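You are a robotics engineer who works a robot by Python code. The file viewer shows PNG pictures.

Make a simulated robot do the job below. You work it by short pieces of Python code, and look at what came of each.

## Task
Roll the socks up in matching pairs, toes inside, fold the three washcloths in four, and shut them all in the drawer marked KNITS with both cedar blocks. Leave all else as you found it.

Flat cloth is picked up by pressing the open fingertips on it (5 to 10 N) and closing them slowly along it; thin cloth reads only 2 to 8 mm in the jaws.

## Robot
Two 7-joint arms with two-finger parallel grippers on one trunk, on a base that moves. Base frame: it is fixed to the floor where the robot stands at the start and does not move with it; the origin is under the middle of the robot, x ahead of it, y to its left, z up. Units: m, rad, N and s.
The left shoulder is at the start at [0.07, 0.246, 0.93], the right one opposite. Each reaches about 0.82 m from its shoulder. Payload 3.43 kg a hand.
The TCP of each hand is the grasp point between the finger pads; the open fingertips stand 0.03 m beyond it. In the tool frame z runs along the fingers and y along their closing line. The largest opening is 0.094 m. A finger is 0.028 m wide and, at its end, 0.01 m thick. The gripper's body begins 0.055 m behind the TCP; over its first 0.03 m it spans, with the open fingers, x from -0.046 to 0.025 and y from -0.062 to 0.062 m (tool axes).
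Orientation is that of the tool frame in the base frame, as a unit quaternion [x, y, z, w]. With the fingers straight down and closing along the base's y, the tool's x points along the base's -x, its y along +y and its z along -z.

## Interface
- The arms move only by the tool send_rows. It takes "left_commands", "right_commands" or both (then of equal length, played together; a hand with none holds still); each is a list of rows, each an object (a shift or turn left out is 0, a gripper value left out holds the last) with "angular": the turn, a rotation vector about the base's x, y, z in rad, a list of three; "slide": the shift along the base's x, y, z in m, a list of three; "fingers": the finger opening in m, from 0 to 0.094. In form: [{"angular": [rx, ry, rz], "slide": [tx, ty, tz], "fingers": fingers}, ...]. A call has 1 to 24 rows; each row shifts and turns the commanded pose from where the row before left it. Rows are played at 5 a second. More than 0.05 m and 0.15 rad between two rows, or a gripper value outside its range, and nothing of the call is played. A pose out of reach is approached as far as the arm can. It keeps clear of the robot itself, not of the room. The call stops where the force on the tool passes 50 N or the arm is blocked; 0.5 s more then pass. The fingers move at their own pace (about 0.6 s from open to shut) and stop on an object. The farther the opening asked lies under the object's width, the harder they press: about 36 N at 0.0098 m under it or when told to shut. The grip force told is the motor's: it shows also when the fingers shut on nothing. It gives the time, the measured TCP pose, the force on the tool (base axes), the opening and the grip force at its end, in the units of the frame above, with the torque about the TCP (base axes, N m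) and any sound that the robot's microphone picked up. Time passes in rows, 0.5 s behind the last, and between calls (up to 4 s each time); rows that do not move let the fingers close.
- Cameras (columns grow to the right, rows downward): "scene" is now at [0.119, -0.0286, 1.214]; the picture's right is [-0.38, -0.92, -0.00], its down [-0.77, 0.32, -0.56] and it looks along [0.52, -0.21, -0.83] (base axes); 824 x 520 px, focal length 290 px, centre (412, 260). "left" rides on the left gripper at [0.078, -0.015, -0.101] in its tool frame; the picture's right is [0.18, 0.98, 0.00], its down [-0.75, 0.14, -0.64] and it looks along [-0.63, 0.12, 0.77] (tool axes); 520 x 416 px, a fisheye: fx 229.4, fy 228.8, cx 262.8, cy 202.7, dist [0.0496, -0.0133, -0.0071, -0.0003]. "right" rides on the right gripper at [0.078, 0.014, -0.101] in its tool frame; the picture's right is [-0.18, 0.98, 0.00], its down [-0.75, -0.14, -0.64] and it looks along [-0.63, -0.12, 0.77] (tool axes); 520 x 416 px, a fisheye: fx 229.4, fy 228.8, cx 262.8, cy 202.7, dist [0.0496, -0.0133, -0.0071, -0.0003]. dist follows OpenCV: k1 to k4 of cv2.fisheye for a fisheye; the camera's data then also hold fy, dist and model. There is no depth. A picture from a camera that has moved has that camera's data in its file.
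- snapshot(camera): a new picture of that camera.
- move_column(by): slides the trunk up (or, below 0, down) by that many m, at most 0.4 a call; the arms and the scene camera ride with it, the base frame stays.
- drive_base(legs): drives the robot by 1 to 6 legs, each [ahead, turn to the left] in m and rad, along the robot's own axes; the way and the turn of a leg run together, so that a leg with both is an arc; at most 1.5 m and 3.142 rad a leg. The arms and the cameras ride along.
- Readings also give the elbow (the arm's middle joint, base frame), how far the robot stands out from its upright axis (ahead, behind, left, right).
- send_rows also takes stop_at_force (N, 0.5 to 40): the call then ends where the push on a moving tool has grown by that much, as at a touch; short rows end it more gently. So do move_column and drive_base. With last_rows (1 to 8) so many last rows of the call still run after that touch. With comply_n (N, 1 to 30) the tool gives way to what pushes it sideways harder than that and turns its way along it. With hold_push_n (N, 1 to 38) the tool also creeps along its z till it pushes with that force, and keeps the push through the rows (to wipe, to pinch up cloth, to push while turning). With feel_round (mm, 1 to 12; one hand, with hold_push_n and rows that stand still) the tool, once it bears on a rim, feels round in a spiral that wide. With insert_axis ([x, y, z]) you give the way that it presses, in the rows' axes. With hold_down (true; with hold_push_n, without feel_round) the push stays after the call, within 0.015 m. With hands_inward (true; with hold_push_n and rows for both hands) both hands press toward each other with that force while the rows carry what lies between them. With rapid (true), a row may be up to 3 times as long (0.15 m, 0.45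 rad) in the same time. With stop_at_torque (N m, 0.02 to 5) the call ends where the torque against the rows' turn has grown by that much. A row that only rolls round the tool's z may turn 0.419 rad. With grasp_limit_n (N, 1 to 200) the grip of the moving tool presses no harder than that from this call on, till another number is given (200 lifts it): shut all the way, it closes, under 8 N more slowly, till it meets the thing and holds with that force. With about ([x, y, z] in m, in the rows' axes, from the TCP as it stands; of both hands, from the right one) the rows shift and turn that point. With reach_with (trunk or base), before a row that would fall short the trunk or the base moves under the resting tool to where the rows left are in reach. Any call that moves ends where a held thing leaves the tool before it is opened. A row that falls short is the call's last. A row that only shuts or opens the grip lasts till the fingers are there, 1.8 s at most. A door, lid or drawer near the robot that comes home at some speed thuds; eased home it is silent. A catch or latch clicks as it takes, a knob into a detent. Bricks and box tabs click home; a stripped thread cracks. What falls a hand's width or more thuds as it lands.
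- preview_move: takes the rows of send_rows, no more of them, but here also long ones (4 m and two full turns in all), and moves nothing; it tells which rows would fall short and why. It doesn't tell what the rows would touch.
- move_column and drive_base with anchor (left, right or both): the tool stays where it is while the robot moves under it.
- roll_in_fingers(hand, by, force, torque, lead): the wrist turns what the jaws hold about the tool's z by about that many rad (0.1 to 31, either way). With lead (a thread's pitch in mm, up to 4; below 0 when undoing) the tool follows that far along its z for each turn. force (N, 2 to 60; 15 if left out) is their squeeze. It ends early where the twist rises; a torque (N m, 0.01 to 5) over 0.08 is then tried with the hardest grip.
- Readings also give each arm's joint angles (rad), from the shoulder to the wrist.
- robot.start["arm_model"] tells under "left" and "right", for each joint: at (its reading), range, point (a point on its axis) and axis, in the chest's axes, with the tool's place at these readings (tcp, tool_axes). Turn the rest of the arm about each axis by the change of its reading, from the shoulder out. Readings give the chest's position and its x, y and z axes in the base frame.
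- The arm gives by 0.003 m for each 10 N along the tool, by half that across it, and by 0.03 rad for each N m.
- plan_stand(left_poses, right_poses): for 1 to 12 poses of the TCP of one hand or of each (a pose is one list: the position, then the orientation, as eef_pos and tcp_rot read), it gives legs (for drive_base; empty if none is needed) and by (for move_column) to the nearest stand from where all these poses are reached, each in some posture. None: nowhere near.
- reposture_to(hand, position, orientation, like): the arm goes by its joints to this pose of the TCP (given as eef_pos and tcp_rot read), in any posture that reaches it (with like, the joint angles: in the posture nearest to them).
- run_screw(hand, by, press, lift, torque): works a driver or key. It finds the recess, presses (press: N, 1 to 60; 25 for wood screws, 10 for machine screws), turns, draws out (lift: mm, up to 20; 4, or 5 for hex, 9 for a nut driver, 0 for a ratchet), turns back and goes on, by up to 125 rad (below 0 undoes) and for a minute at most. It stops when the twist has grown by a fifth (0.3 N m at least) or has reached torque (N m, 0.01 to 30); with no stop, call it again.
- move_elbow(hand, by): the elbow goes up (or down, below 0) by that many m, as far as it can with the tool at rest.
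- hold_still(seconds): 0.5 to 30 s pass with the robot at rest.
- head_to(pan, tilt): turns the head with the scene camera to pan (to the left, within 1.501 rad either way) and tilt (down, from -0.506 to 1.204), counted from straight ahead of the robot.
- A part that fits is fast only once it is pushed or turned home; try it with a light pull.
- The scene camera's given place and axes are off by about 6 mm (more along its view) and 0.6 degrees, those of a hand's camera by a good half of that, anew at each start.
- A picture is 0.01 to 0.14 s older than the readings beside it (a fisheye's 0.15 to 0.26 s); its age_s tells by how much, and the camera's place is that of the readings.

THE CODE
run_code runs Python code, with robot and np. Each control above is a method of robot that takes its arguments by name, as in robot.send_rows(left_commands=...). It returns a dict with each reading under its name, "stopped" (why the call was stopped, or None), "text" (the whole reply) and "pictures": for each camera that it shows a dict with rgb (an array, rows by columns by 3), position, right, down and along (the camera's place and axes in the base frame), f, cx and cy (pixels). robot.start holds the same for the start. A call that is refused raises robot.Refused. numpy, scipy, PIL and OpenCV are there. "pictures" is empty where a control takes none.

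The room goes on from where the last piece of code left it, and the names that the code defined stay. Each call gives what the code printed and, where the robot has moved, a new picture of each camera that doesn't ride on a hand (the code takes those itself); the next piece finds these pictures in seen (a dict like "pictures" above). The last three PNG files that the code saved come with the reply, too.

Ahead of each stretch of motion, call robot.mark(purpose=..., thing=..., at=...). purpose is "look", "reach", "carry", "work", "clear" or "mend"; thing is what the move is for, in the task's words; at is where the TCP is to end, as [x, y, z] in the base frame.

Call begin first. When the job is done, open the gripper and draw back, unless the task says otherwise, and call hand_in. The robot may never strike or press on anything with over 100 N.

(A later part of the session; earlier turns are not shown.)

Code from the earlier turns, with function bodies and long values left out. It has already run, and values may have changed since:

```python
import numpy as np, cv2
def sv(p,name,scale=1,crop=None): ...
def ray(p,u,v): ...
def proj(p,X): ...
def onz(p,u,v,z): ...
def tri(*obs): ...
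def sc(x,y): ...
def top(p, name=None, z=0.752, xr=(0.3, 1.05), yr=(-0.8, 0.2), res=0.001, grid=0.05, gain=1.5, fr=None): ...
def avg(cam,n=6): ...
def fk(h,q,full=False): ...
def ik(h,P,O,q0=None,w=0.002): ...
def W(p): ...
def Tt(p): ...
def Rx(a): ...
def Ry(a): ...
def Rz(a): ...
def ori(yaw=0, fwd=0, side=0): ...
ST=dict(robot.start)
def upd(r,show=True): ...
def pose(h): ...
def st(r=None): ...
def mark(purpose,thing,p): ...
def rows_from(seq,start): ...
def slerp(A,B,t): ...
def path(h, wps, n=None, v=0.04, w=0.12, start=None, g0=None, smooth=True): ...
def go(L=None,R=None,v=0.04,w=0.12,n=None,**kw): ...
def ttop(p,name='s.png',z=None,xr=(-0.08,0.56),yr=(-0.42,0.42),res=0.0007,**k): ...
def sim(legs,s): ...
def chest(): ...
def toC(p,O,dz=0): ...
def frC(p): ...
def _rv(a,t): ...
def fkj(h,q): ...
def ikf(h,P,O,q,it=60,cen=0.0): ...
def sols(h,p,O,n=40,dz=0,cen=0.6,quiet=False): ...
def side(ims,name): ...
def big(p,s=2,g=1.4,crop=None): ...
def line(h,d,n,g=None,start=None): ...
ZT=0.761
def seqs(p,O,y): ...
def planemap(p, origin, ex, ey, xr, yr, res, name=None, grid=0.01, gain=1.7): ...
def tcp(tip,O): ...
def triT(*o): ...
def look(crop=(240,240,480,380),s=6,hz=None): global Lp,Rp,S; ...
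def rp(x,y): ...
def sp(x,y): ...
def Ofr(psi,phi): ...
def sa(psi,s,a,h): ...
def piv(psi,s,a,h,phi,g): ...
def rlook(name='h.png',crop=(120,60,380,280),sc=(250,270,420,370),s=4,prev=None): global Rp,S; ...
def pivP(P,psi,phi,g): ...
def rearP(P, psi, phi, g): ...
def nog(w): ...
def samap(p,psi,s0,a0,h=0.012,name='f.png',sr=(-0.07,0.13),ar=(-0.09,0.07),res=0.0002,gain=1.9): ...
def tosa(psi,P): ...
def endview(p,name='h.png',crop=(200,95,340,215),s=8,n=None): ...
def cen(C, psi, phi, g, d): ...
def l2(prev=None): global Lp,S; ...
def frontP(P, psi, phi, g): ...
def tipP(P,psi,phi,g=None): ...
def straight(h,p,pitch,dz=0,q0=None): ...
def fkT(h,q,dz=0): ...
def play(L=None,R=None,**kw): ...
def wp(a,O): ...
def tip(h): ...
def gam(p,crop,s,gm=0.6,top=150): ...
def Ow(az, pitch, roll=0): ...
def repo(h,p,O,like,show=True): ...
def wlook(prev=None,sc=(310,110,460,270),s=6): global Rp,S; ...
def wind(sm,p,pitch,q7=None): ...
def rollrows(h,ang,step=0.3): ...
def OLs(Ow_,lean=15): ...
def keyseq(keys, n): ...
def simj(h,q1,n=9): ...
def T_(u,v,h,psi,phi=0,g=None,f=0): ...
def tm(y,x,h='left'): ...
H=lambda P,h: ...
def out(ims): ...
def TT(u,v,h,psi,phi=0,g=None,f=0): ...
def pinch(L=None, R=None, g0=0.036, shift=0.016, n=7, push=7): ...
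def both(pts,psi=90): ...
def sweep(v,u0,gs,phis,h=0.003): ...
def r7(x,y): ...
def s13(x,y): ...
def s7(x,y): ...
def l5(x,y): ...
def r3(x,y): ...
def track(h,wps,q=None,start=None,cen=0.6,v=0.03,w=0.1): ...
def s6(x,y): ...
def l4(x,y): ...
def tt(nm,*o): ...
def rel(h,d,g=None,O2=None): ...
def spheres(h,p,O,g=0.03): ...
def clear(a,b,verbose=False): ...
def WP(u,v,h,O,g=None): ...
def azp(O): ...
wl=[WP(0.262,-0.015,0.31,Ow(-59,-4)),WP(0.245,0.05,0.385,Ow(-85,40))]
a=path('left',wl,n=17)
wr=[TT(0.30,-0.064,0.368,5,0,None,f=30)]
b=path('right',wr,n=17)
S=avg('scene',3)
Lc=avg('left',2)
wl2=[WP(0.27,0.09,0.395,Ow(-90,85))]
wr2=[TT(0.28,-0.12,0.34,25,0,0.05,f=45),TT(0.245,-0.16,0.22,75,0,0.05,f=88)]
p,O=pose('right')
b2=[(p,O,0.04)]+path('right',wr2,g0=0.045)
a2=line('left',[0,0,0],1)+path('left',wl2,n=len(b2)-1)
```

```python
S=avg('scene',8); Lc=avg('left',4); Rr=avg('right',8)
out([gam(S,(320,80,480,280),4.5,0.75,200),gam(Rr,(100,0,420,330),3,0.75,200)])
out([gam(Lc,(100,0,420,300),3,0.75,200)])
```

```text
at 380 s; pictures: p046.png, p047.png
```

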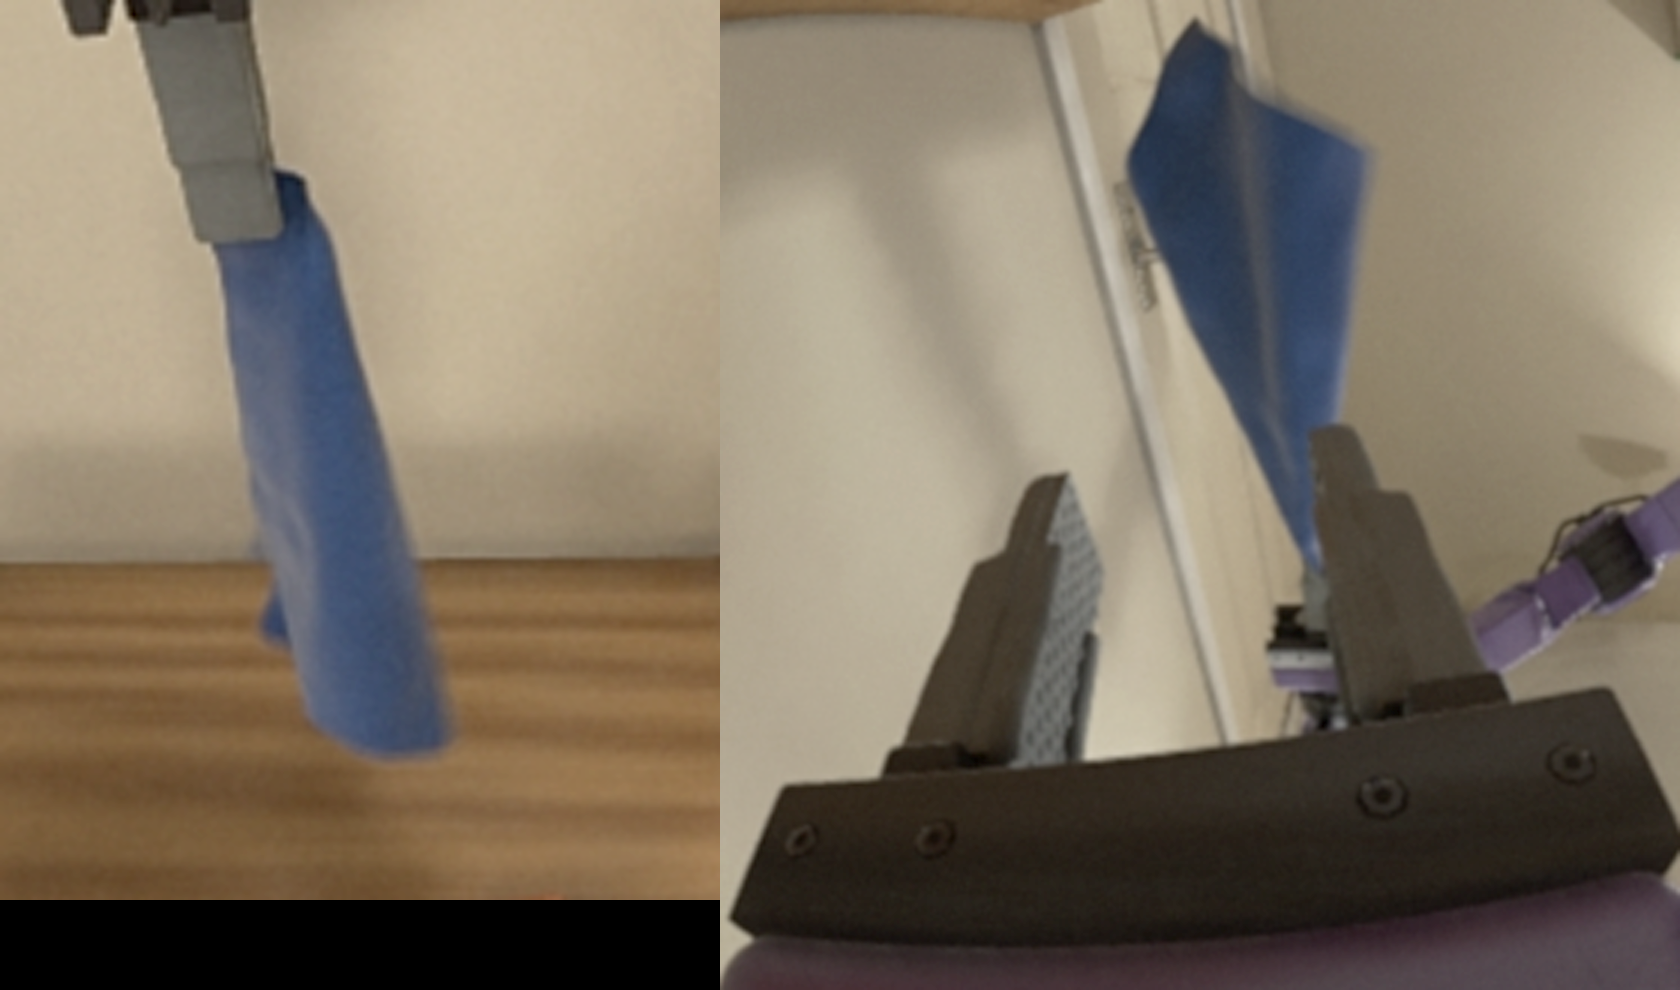

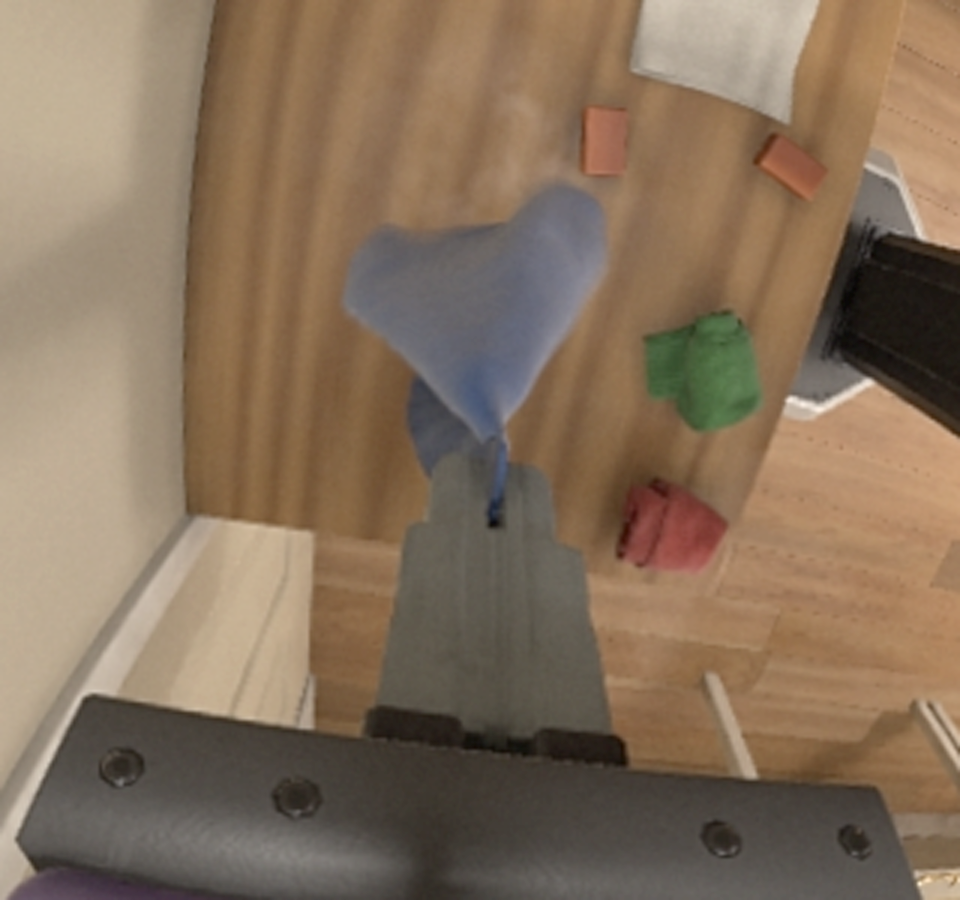

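```python
S=avg('scene',6); Lc=avg('left',6); Rr=avg('right',6)
out([gam(S,(360,150,440,260),8,0.75,200),gam(Rr,(215,0,335,110),7,0.6,150),gam(Lc,(195,50,315,180),5,0.75,200)])
```

```text
at 381 s; pictures: p048.png
```

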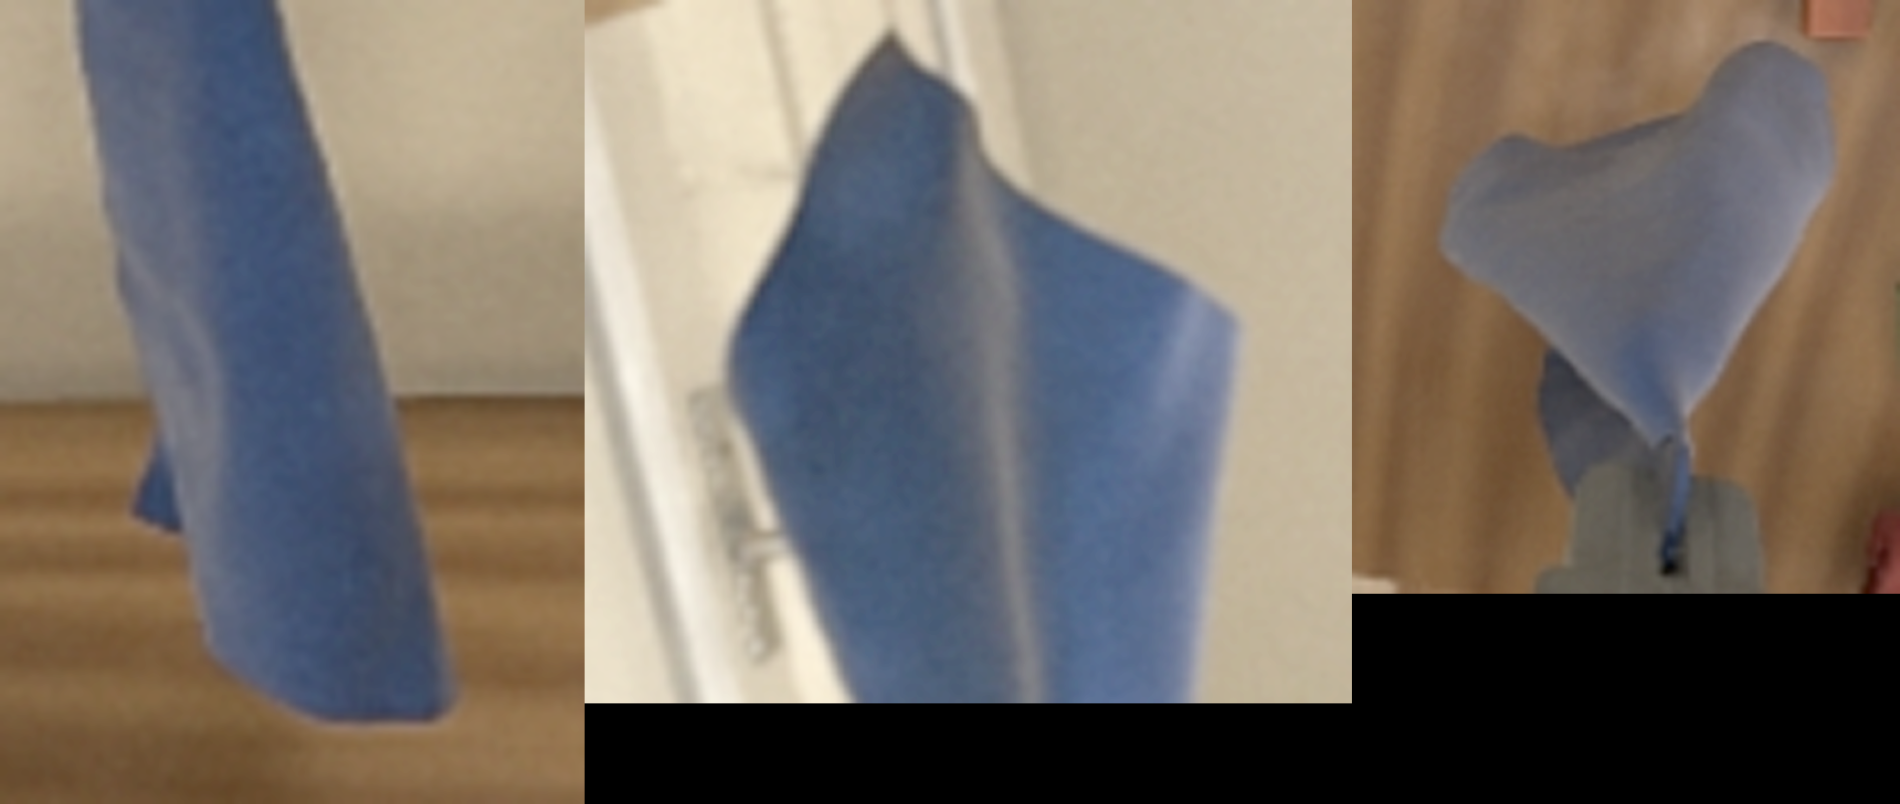

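```python
k=1900/2080
fs=lambda x,y:(360+x/k/8-.5,150+y/k/8-.5); fr=lambda x,y:(215+(x/k-640)/7-.5,y/k/7-.5); fl=lambda x,y:(195+(x/k-1480)/5-.5,50+y/k/5-.5)
pL,OL=pose('left'); tL=tip('left'); G=tL-0.019*OL[:,2]-0.008*OL[:,0]
def tt(nm,*o):
    X,e=triT(*o); print(nm,X,e,'h %.3f'%(X[2]-ZT),'dist %.3f'%np.linalg.norm(X-G),'rel',(X-G).round(3)); return X
tt('K',(Rr,*fr(728,365)),(Lc,*fl(1442,245)))
tt('K s',(Rr,*fr(728,365)),(S,*fs(118,280)))
tt('bottom',(Rr,*fr(890,30)),(Lc,*fl(1510,135)))
tt('bottom2',(Rr,*fr(890,30)),(Lc,*fl(1470,160)))
tt('near',(Rr,*fr(1238,320)),(Lc,*fl(1825,80)))
tt('near s',(Rr,*fr(1238,320)),(S,*fs(400,720)))
tt('e2',(S,*fs(133,515)),(Lc,*fl(1575,495)))
tt('e2b',(S,*fs(133,515)),(Lc,*fl(1540,410)))
```

```text
K [0.3472 0.102  0.9129] [0.0038, 0.0038] h 0.152 dist 0.273 rel [ 0.078  0.002 -0.262]
K s [0.3681 0.1217 0.9211] [0.0112, 0.0112] h 0.160 dist 0.273 rel [ 0.098  0.022 -0.253]
bottom [0.3087 0.0728 0.8419] [0.0242, 0.0242] h 0.081 dist 0.336 rel [ 0.039 -0.027 -0.333]
bottom2 [0.318  0.0866 0.8403] [0.03, 0.03] h 0.079 dist 0.338 rel [ 0.048 -0.013 -0.334]
near [0.2191 0.0221 0.9184] [0.004, 0.004] h 0.157 dist 0.272 rel [-0.051 -0.078 -0.256]
near s [0.2137 0.0287 0.9179] [0.0023, 0.0023] h 0.157 dist 0.272 rel [-0.056 -0.071 -0.257]
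e2 [0.2715 0.1355 0.9617] [0.0354, 0.0354] h 0.201 dist 0.216 rel [ 0.002  0.035 -0.213]
e2b [0.2934 0.1317 0.9248] [0.0245, 0.0245] h 0.164 dist 0.253 rel [ 0.024  0.032 -0.25 ]
at 381 s; pictures: none, as the robot has not moved
```

```python
wl=[TT(0.27,0.09,0.41,175,0,None,f=0)]; wr=[TT(0.21,-0.035,0.195,70,0,0.05,f=88)]
b=path('right',wr,n=15); a=path('left',wl,n=15); clear(a,b)
mark('reach','blue washcloth: second corner',b[-1][0])
play(L=a,R=b)
```

```text
min gap 0.236  ik err 0.0000  low L 0.467 R 0.086  umax 0.385 [ 2.33  0.21  1.18  1.12  1.56  2.15 -0.01] [ 1.07  1.24  1.6   2.11  0.41 -0.46 -2.18]
["left joints allow a turn about the tool's z of: [2.967, -3.316]", "right joints allow a turn about the tool's z of: [5.585, -1.571]"]
  L [0.2707 0.0892 1.2012] z [ 0.   -0.01 -1.  ] y [-0.09 -1.    0.01] gap 0.002 gF 35.5 F [-0.4, 0.1, 0.1] q [ 2.54  0.08  0.78  1.13  2.06  1.94 -0.07]
  R [ 0.2    -0.0641  0.956 ] z [ 0.34  0.94 -0.04] y [-0.94  0.34 -0.01] gap 0.0487 gF 0.1 F [-0.1, 0.5, -1.4] q [ 1.3   1.23  1.35  2.1   0.61 -0.49 -2.33]
at 385 s; pictures: scene
```

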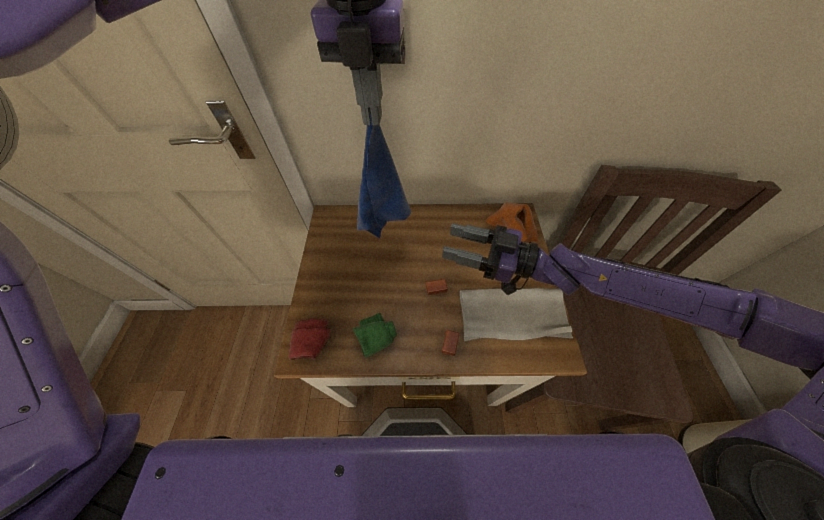

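```python
S=avg('scene',6); Lc=avg('left',6); Rr=avg('right',6)
out([gam(S,(345,130,445,270),6,0.75,200),gam(Rr,(160,0,380,230),3.6,0.6,150),gam(Lc,(190,40,330,200),3.5,0.75,200)])
```

```text
at 388 s; pictures: p049.png
```

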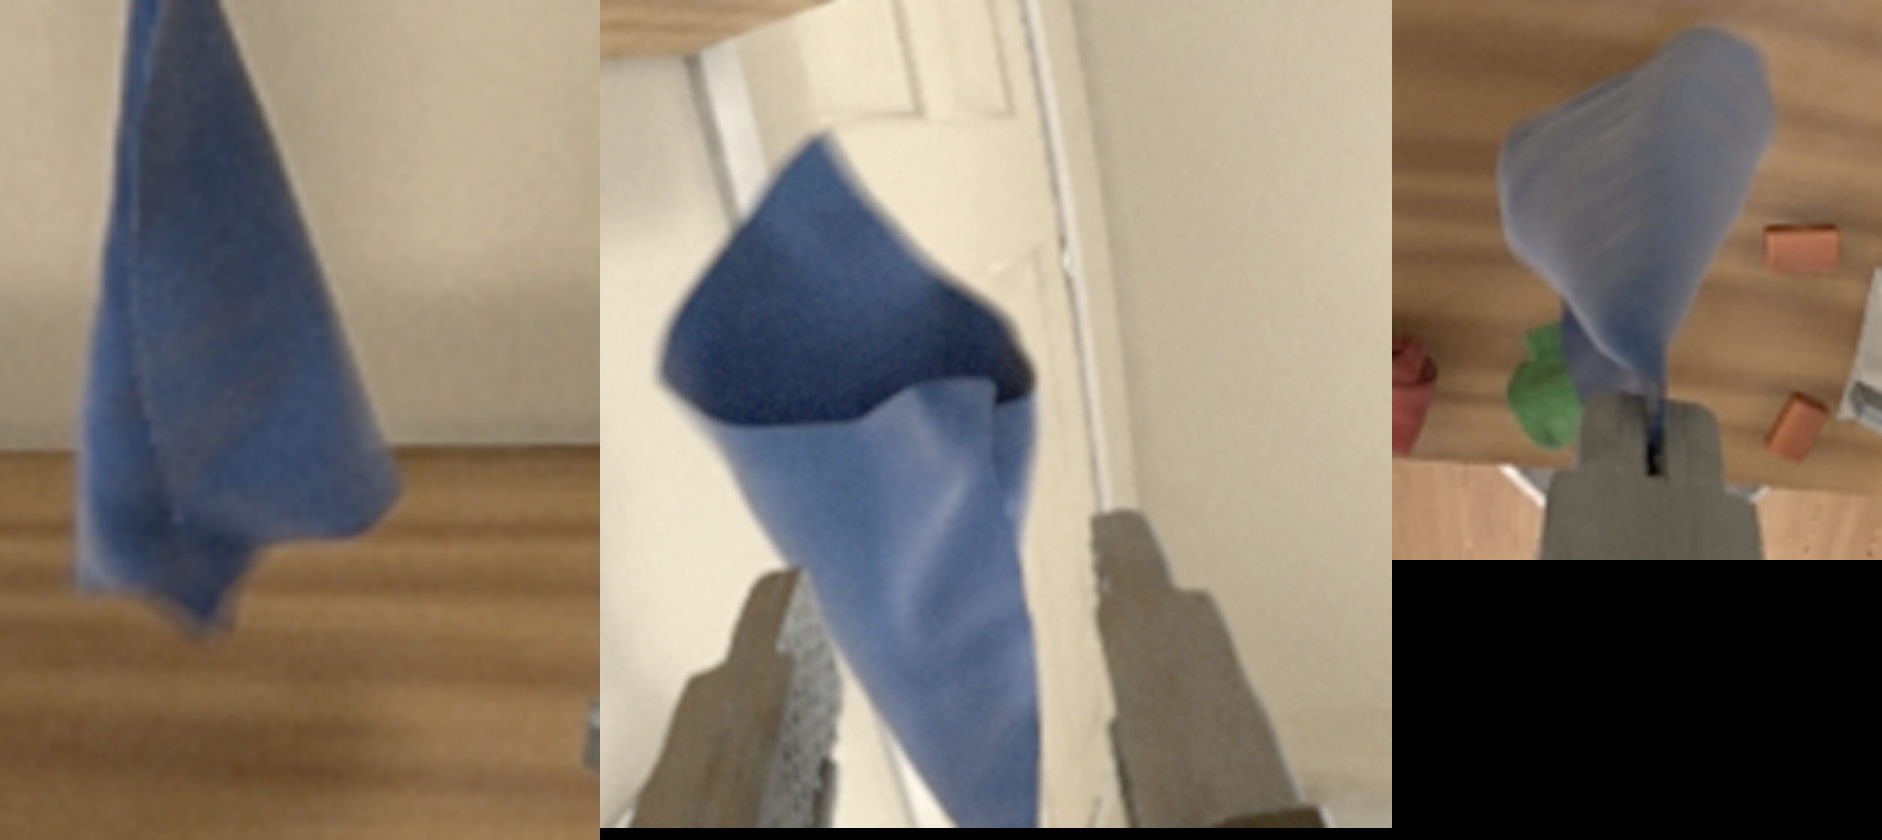

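```python
wl=[TT(0.27,0.085,0.41,290,0,None,f=48)]
a=path('left',wl,w=0.11); b=line('right',[0,0,0],len(a)); clear(a,b); play(L=a,preview=True)
```

```text
min gap 0.237  ik err 0.0000  low L 0.401 R 0.085  umax 0.387 [2.06 0.86 1.51 1.76 1.87 1.19 2.49] [ 1.    1.24  1.68  2.1   0.35 -0.46 -2.13]
every row is in reach
at 388 s; pictures: scene
```

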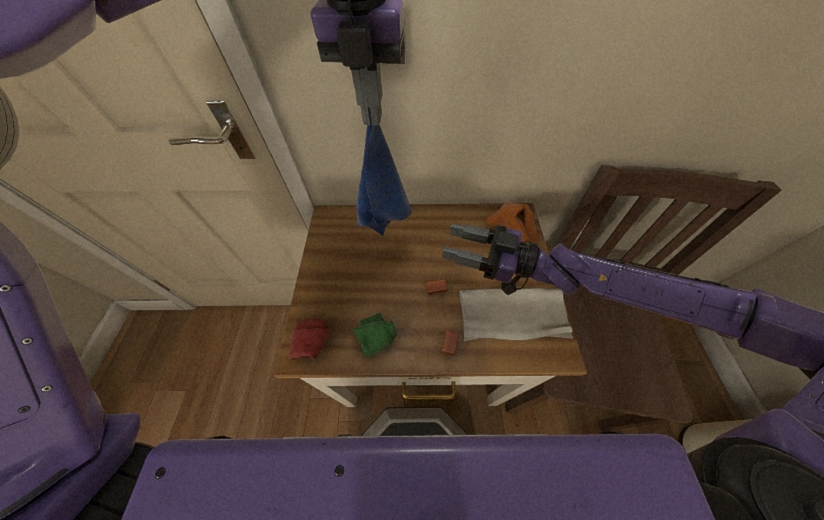

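```python
mark('work','blue washcloth: turn its second corner to the right hand',a[-1][0])
play(L=a)
```

```text
["left joints allow a turn about the tool's z of: [5.411, -0.873]"]
  L [0.2619 0.1058 1.1915] z [ 0.25 -0.7  -0.66] y [ 0.94  0.34 -0.  ] gap 0.002 gF 36.2 F [0.0, 1.0, -0.8] q [2.53 0.75 0.92 1.76 2.43 0.95 2.26]
  R [ 0.2003 -0.0637  0.956 ] z [ 0.34  0.94 -0.04] y [-0.94  0.34 -0.01] gap 0.0487 gF 0.1 F [0.1, 0.8, -1.5] q [ 1.26  1.23  1.39  2.1   0.58 -0.49 -2.31]
at 393 s; pictures: scene
```

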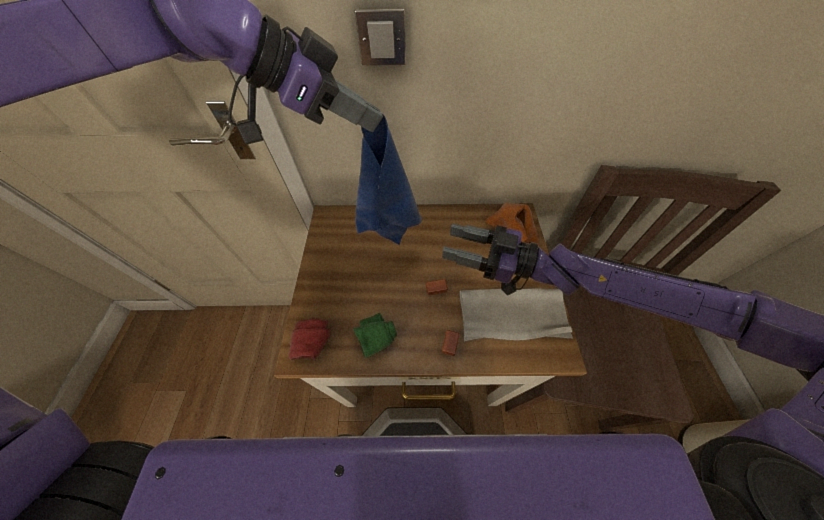

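```python
S=avg('scene',6); Lc=avg('left',6); Rr=avg('right',6)
out([gam(S,(345,130,445,270),6,0.75,200),gam(Rr,(180,0,400,230),3.6,0.6,150)])
```

```text
at 395 s; pictures: p050.png
```

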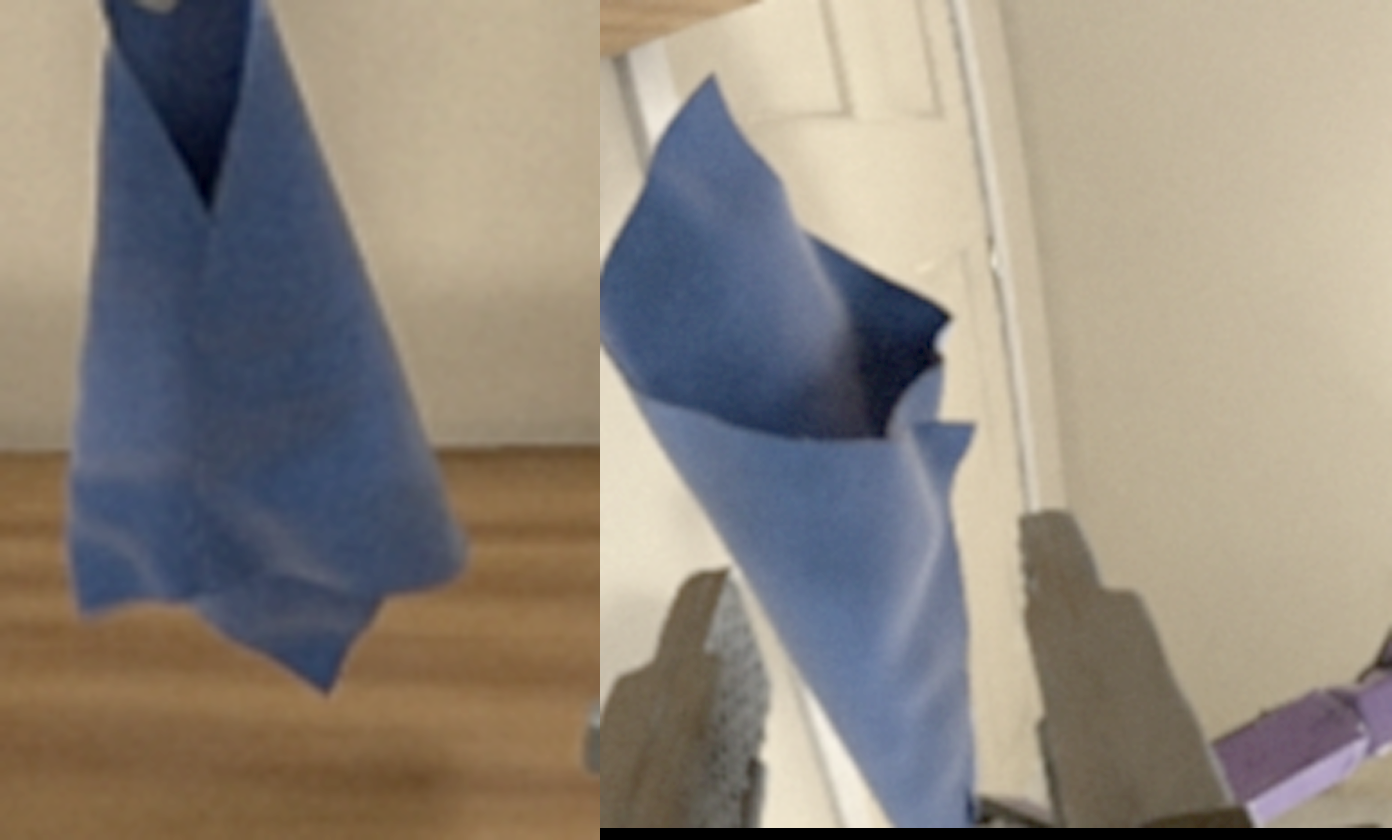

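```python
S=avg('scene',20); Lc=avg('left',6); Rr=avg('right',12)
def enh(p,crop,s,lo=20,hi=130):
    im=big(p,s,1.0,crop).astype(float); return (255*np.clip((im-lo)/(hi-lo),0,1)).astype(np.uint8)
out([enh(S,(350,180,425,250),11,10,120),enh(Rr,(235,60,305,150),9,10,120)])
out([gam(Lc,(100,0,420,260),3,0.75,200)])
```

```text
at 395 s; pictures: p051.png, p052.png
```

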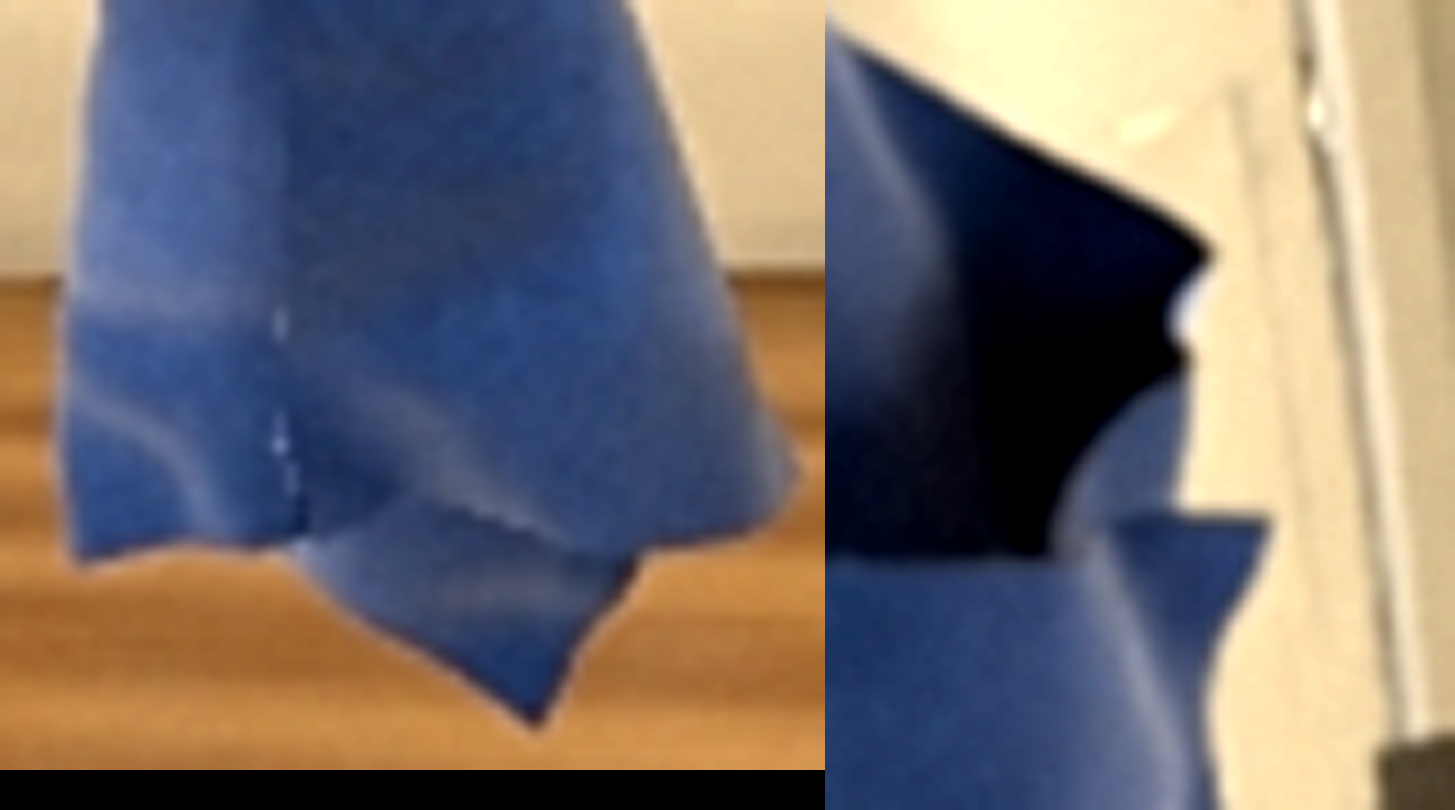

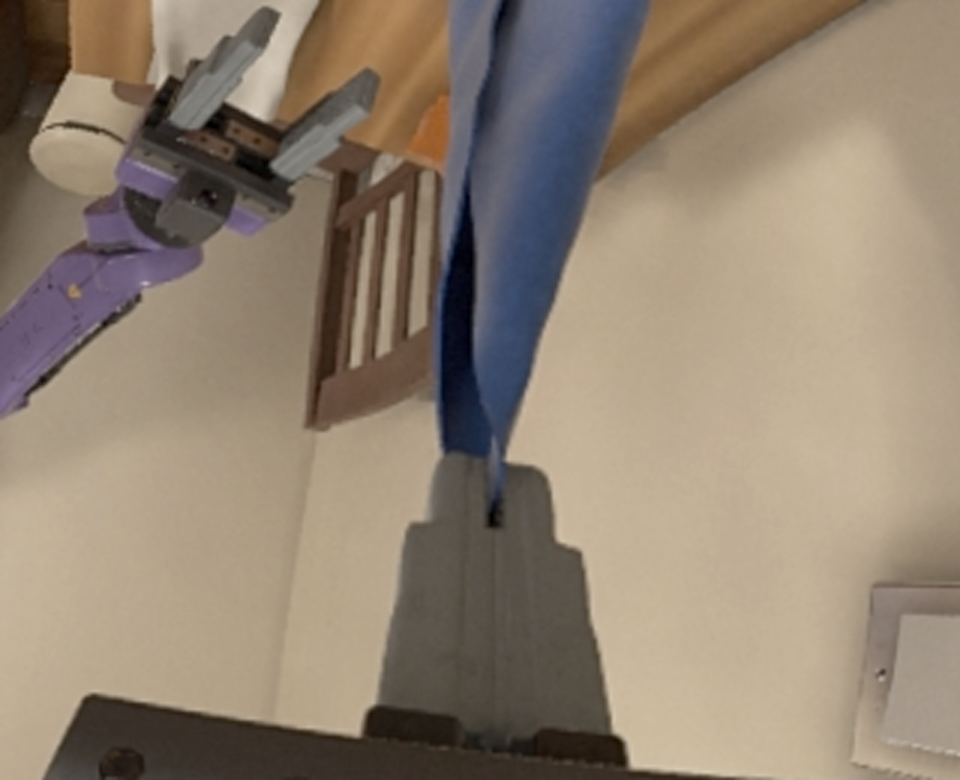

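```python
fs=lambda x,y:(350+x/11-.5,180+y/11-.5); fr=lambda x,y:(235+(x-825)/9-.5,60+y/9-.5)
pL,OL=pose('left'); tL=tip('left'); G=tL-0.019*OL[:,2]-0.008*OL[:,0]
J=tt('J',(Rr,*fr(1268,518)),(S,*fs(297,535)))
def epi(pa,a,pb,poly):
    # best match of pixel a (camera pa) on a polyline in pb
    best=None
    for i in range(len(poly)-1):
        for t in np.linspace(0,1,30):
            b=np.array(poly[i])*(1-t)+np.array(poly[i+1])*t; X,e=triT((pa,*a),(pb,*b))
            if best is None or e[0]<best[1]: best=(X,e[0],i+t)
    return best
low=[fs(*x) for x in [(297,535),(350,520),(410,495),(480,510),(560,545),(640,550),(760,525),(800,465)]]
up=[fs(*x) for x in [(297,535),(290,480),(280,430),(280,320),(285,150),(290,0)]]
for a in [(1200,516),(1130,518),(1085,550),(950,560),(830,560)]: print('low',a,epi(Rr,fr(*a),S,low))
for a in [(1245,580),(1215,650),(1208,720),(1215,800)]: print('up',a,epi(Rr,fr(*a),S,up))
klow=[fs(*x) for x in [(75,565),(180,545),(290,545),(400,540)]]
for a in [(1212,250),(1172,320),(1185,365),(1100,430),(1058,520)]: print('K',a,epi(Rr,fr(*a),S,klow))
print(G)
```

```text
J [0.2325 0.1023 0.9634] [0.0038, 0.0038] h 0.202 dist 0.229 rel [-0.034  0.009 -0.227]
low (1200, 516) (array([0.2394, 0.0859, 0.9599]), 0.0001, np.float64(1.8275862068965516))
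low (1130, 518) (array([0.2365, 0.055 , 0.9498]), 0.0, np.float64(4.137931034482759))
low (1085, 550) (array([0.2366, 0.0415, 0.9486]), 0.0001, np.float64(5.0344827586206895))
low (950, 560) (array([0.2447, 0.026 , 0.9436]), 0.0, np.float64(5.724137931034483))
low (830, 560) (array([0.2535, 0.0176, 0.9398]), 0.0, np.float64(6.275862068965517))
up (1245, 580) (array([0.2418, 0.1062, 0.9761]), 0.0, np.float64(2.0))
up (1215, 650) (array([0.2474, 0.1055, 0.9861]), 0.0001, np.float64(2.5517241379310347))
up (1208, 720) (array([0.2496, 0.1045, 0.9964]), 0.0002, np.float64(3.0))
up (1215, 800) (array([0.2501, 0.1029, 1.0087]), 0.0, np.float64(3.310344827586207))
K (1212, 250) (array([0.2481, 0.1336, 0.9346]), 0.0, np.float64(0.8275862068965517))
K (1172, 320) (array([0.2459, 0.1058, 0.9385]), 0.0, np.float64(2.1379310344827585))
K (1185, 365) (array([0.2427, 0.0987, 0.9431]), 0.0, np.float64(2.4482758620689653))
K (1100, 430) (array([0.2467, 0.0856, 0.9448]), 0.0042, np.float64(3.0))
K (1058, 520) (array([0.2478, 0.0822, 0.9514]), 0.01, np.float64(3.0))
[0.26643717 0.09301378 1.19016827]
at 395 s; pictures: none, as the robot has not moved
```

```python
bt_r=(180+(713-600)/3.6-.5,73/3.6-.5); bt_s=fs(537,730)
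print(triT((Rr,*bt_r),(S,*bt_s)))
for dy in (0,-1,-2,-3,-4,1,2,3,4): print(dy,triT((Rr,*bt_r),(S,bt_s[0],bt_s[1]+dy)),triT((Rr,*fr(1268,518)),(S,fs(297,535)[0],fs(297,535)[1]+dy)))
# right finger tips as seen in the scene picture
pR,OR=pose('right'); tR=tip('right'); g=ST['right_finger_gap']
im=gam(S,(435,215,495,275),12,0.75,200).copy()
for sy in (-1,1):
  for sx in (-1,1):
    for th in (0,0.008):
        uv=proj(S,W(tR+OR@[sx*0.012,sy*(g/2+th),0])); cv2.circle(im,tuple(int(t) for t in (uv+.5-[435,215])*12),3,(255,0,0),-1)
out([im])
```

```text
(array([0.2774, 0.0654, 0.8392]), [0.0034, 0.0034])
0 (array([0.2774, 0.0654, 0.8392]), [0.0034, 0.0034]) (array([0.2325, 0.1023, 0.9634]), [0.0038, 0.0038])
-1 (array([0.2788, 0.0659, 0.8397]), [0.0023, 0.0023]) (array([0.2334, 0.1027, 0.9641]), [0.0029, 0.0029])
-2 (array([0.2801, 0.0663, 0.8401]), [0.0011, 0.0011]) (array([0.2344, 0.103 , 0.9648]), [0.002, 0.002])
-3 (array([0.2815, 0.0666, 0.8406]), [0.0, 0.0]) (array([0.2353, 0.1034, 0.9655]), [0.0011, 0.0011])
-4 (array([0.2828, 0.0671, 0.841 ]), [0.0012, 0.0012]) (array([0.2362, 0.1037, 0.9663]), [0.0002, 0.0002])
1 (array([0.276 , 0.065 , 0.8388]), [0.0045, 0.0045]) (array([0.2317, 0.102 , 0.9627]), [0.0047, 0.0047])
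2 (array([0.2747, 0.0646, 0.8383]), [0.0057, 0.0057]) (array([0.2307, 0.1017, 0.962 ]), [0.0056, 0.0056])
3 (array([0.2733, 0.0642, 0.8379]), [0.0068, 0.0068]) (array([0.2298, 0.1013, 0.9613]), [0.0065, 0.0065])
4 (array([0.2719, 0.0637, 0.8375]), [0.0079, 0.0079]) (array([0.2289, 0.101 , 0.9606]), [0.0074, 0.0074])
at 395 s; pictures: p053.png
```

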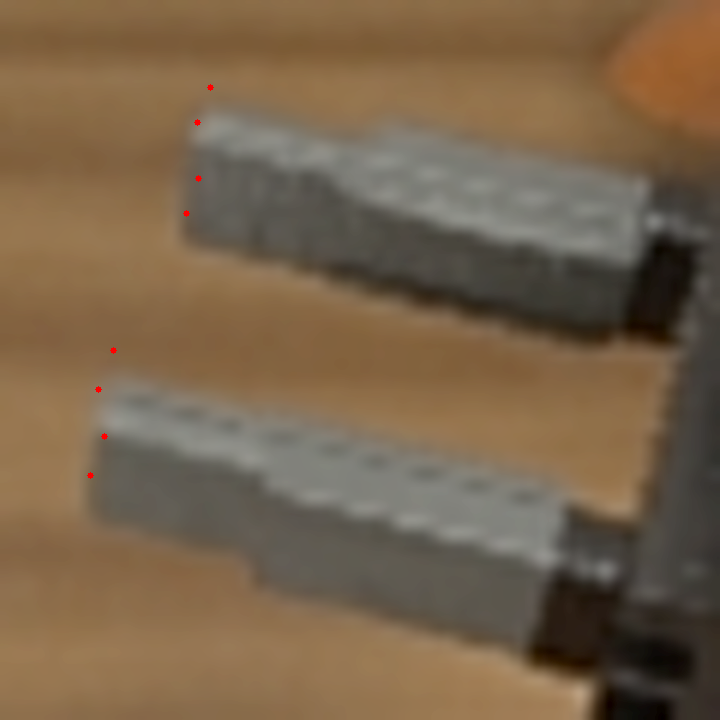

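```python
SOFF=np.array([0.3,-3.0])
fs=lambda x,y:(350+x/11-.5+SOFF[0],180+y/11-.5+SOFF[1])
J=tt('J',(Rr,*fr(1268,518)),(S,*fs(297,535)))
low=[fs(*x) for x in [(297,535),(350,520),(410,495),(480,510),(560,545),(640,550),(760,525),(800,465)]]
up=[fs(*x) for x in [(297,535),(290,480),(280,430),(280,320),(285,150),(290,0)]]
for a in [(1200,516),(1160,516),(1130,518),(1085,550),(950,560),(830,560)]: X,e,i=epi(Rr,fr(*a),S,low); print('low',a,(X-J).round(3),e,round(i,1))
for a in [(1245,580),(1215,650),(1208,720),(1215,800)]: X,e,i=epi(Rr,fr(*a),S,up); print('up',a,(X-J).round(3),e,round(i,1))
klow=[fs(*x) for x in [(75,565),(180,545),(290,545),(400,540)]]
for a in [(1212,250),(1172,320),(1185,365),(1100,430),(1058,520)]: X,e,i=epi(Rr,fr(*a),S,klow); print('K',a,(X-J).round(3),e,round(i,1))
```

```text
J [0.2352 0.1029 0.9654] [0.001, 0.001] h 0.204 dist 0.227 rel [-0.031  0.01  -0.225]
low (1200, 516) [ 0.006 -0.011 -0.004] 0.0 1.2
low (1160, 516) [ 0.01  -0.015 -0.005] 0.0 1.6
low (1130, 518) [ 0.013 -0.018 -0.006] 0.0 1.9
low (1085, 550) [ 0.007 -0.05  -0.013] 0.0 4.2
low (950, 560) [ 0.013 -0.07  -0.019] 0.0001 5.4
low (830, 560) [ 0.02  -0.081 -0.024] 0.0001 5.9
up (1245, 580) [0.006 0.001 0.01 ] 0.0001 1.2
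up (1215, 650) [0.012 0.002 0.02 ] 0.0001 2.2
up (1208, 720) [0.015 0.001 0.031] 0.0001 2.7
up (1215, 800) [ 0.015 -0.     0.043] 0.0001 3.1
K (1212, 250) [ 0.017  0.042 -0.029] 0.0 0.2
K (1172, 320) [ 0.016  0.018 -0.024] 0.0001 1.4
K (1185, 365) [ 0.012  0.009 -0.019] 0.0 1.8
K (1100, 430) [ 0.015 -0.017 -0.019] 0.0013 3.0
K (1058, 520) [ 0.016 -0.02  -0.012] 0.0072 3.0
at 395 s; pictures: none, as the robot has not moved
```

```python
for yl in (325,335,345):
    wl=[TT(0.295,-0.01,0.41,yl,0,None,f=48)]; wr=[TT(0.165,-0.035,0.21,8,0,0.036,f=85)]
    a=path('left',wl,n=14); b=path('right',wr,n=14); clear(a,b); play(L=a,R=b,preview=True)
```

```text
min gap 0.183  ik err 0.0297  low L 0.412 R 0.086  umax 0.314 [2.95 0.01 0.58 1.78 2.86 0.43 3.  ] [ 0.97  0.79  1.41  2.51 -1.31  2.01 -2.27]
left hand would fall short: row 14 (row 14: joint 1, 5, 7 at its end (1 is at the shoulder); short by 0.005 m and 0.035 rad; another posture of the arm reaches the last pose; with reach_with the robot looks for a place from which the rows are in reach)
right hand would fall short: row 9, 10, 11, 12, 13 (row 9: joint 4 at its end (1 is at the shoulder); short by 0.006 m and 0.07 rad; the last pose is in reach with the trunk moved by 0.05 m; with reach_with the robot looks for a place from which the rows are in reach)
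min gap 0.171  ik err 0.0848  low L 0.412 R 0.086  umax 0.313 [ 2.97 -0.15  0.53  1.78  2.86  0.43  3.  ] [ 0.97  0.79  1.41  2.51 -1.31  2.01 -2.27]
left hand would fall short: row 11, 12, 13, 14 (row 11: joint 1, 5, 7 at its end (1 is at the shoulder); short by 0.006 m and 0.035 rad; another posture of the arm reaches the last pose; with reach_with the robot looks for a place from which the rows are in reach)
right hand would fall short: row 9, 10, 11, 12, 13 (row 9: joint 4 at its end (1 is at the shoulder); short by 0.006 m and 0.07 rad; the last pose is in reach with the trunk moved by 0.05 m; with reach_with the robot looks for a place from which the rows are in reach)
min gap 0.162  ik err 0.1498  low L 0.412 R 0.086  umax 0.313 [ 2.97 -0.3   0.5   1.77  2.86  0.47  3.  ] [ 0.97  0.79  1.41  2.51 -1.31  2.01 -2.27]
left hand would fall short: row 9, 10, 11, 12, 13, 14 (row 9: joint 1, 7 at its end (1 is at the shoulder); short by 0.004 m and 0.035 rad; another posture of the arm reaches the last pose; with reach_with the robot looks for a place from which the rows are in reach)
right hand would fall short: row 9, 10, 11, 12, 13 (row 9: joint 4 at its end (1 is at the shoulder); short by 0.006 m and 0.07 rad; the last pose is in reach with the trunk moved by 0.05 m; with reach_with the robot looks for a place from which the rows are in reach)
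at 395 s; pictures: scene
```

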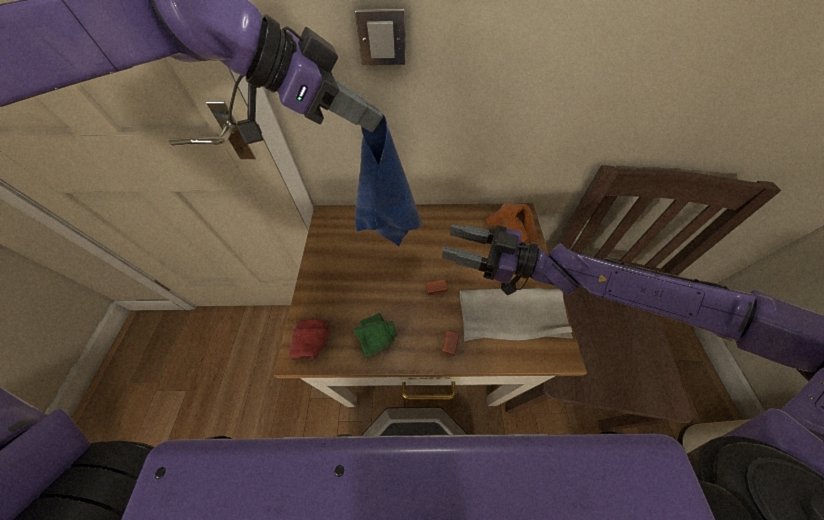

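```python
for yl,vv in ((320,0.03),(326,0.05),(332,0.07)):
    wl=[TT(0.34,vv,0.41,yl,0,None,f=48)]; wr=[TT(0.235,vv-0.012,0.205,6,0,0.03,f=88)]
    a=path('left',wl,n=12); b=path('right',wr,n=12); clear(a,b); play(L=a,R=b,preview=True)
```

```text
min gap 0.185  ik err 0.0000  low L 0.412 R 0.085  umax 0.355 [2.72 0.26 0.66 1.66 2.54 0.55 3.  ] [ 1.1   0.55  1.42  2.24 -1.18  1.99 -2.18]
every row is in reach
min gap 0.177  ik err 0.0005  low L 0.412 R 0.085  umax 0.354 [2.83 0.17 0.54 1.71 2.71 0.48 3.  ] [ 1.1   0.47  1.43  2.19 -1.19  2.02 -2.21]
every row is in reach
min gap 0.171  ik err 0.0022  low L 0.412 R 0.085  umax 0.352 [2.92 0.08 0.44 1.75 2.86 0.44 3.  ] [ 1.1   0.4   1.43  2.13 -1.19  2.05 -2.23]
every row is in reach
at 395 s; pictures: scene
```

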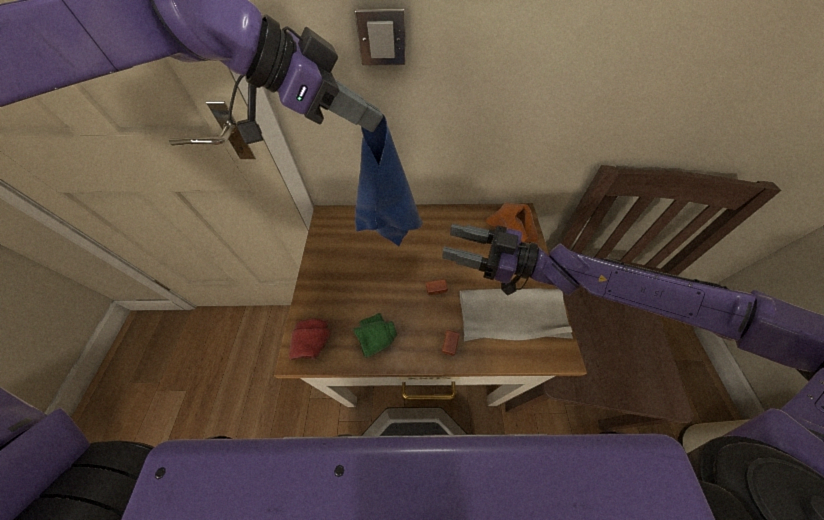

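```python
wl=[TT(0.34,0.05,0.41,325,0,None,f=48)]; wr=[TT(0.235,0.036,0.205,6,0,0.03,f=88)]
a=path('left',wl,n=13); b=path('right',wr,n=13)
mark('reach','blue washcloth: second corner',b[-1][0])
play(L=a,R=b)
```

```text
["left joints allow a turn about the tool's z of: [6.283, 0.0]", "right joints allow a turn about the tool's z of: [2.443, -0.524]"]
  L [0.3222 0.0633 1.1916] z [ 0.61 -0.42 -0.67] y [ 0.57  0.82 -0.  ] gap 0.002 gF 36.1 F [-0.9, 1.2, -0.1] q [2.81 0.2  0.56 1.7  2.66 0.5  3.02]
  R [0.2045 0.0332 0.9675] z [ 0.99  0.1  -0.04] y [-0.1   0.99  0.  ] gap 0.0296 gF 0.2 F [-0.4, 0.9, 0.3] q [-0.    0.15  2.26  2.19 -1.33  1.13 -2.54]
at 399 s; pictures: scene
```

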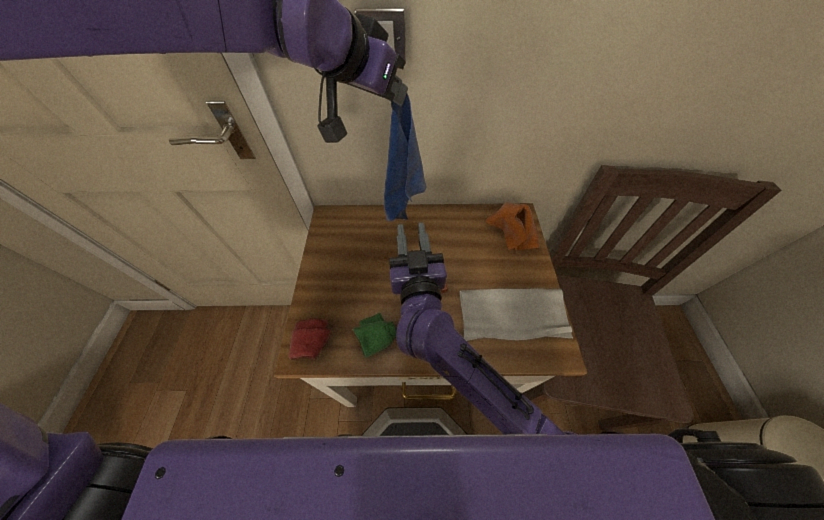

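```python
S=avg('scene',12); Rr=avg('right',12)
out([enh(S,(365,150,445,235),11,10,140),enh(Rr,(190,50,350,220),6,10,160)])
```

```text
at 401 s; pictures: p054.png
```

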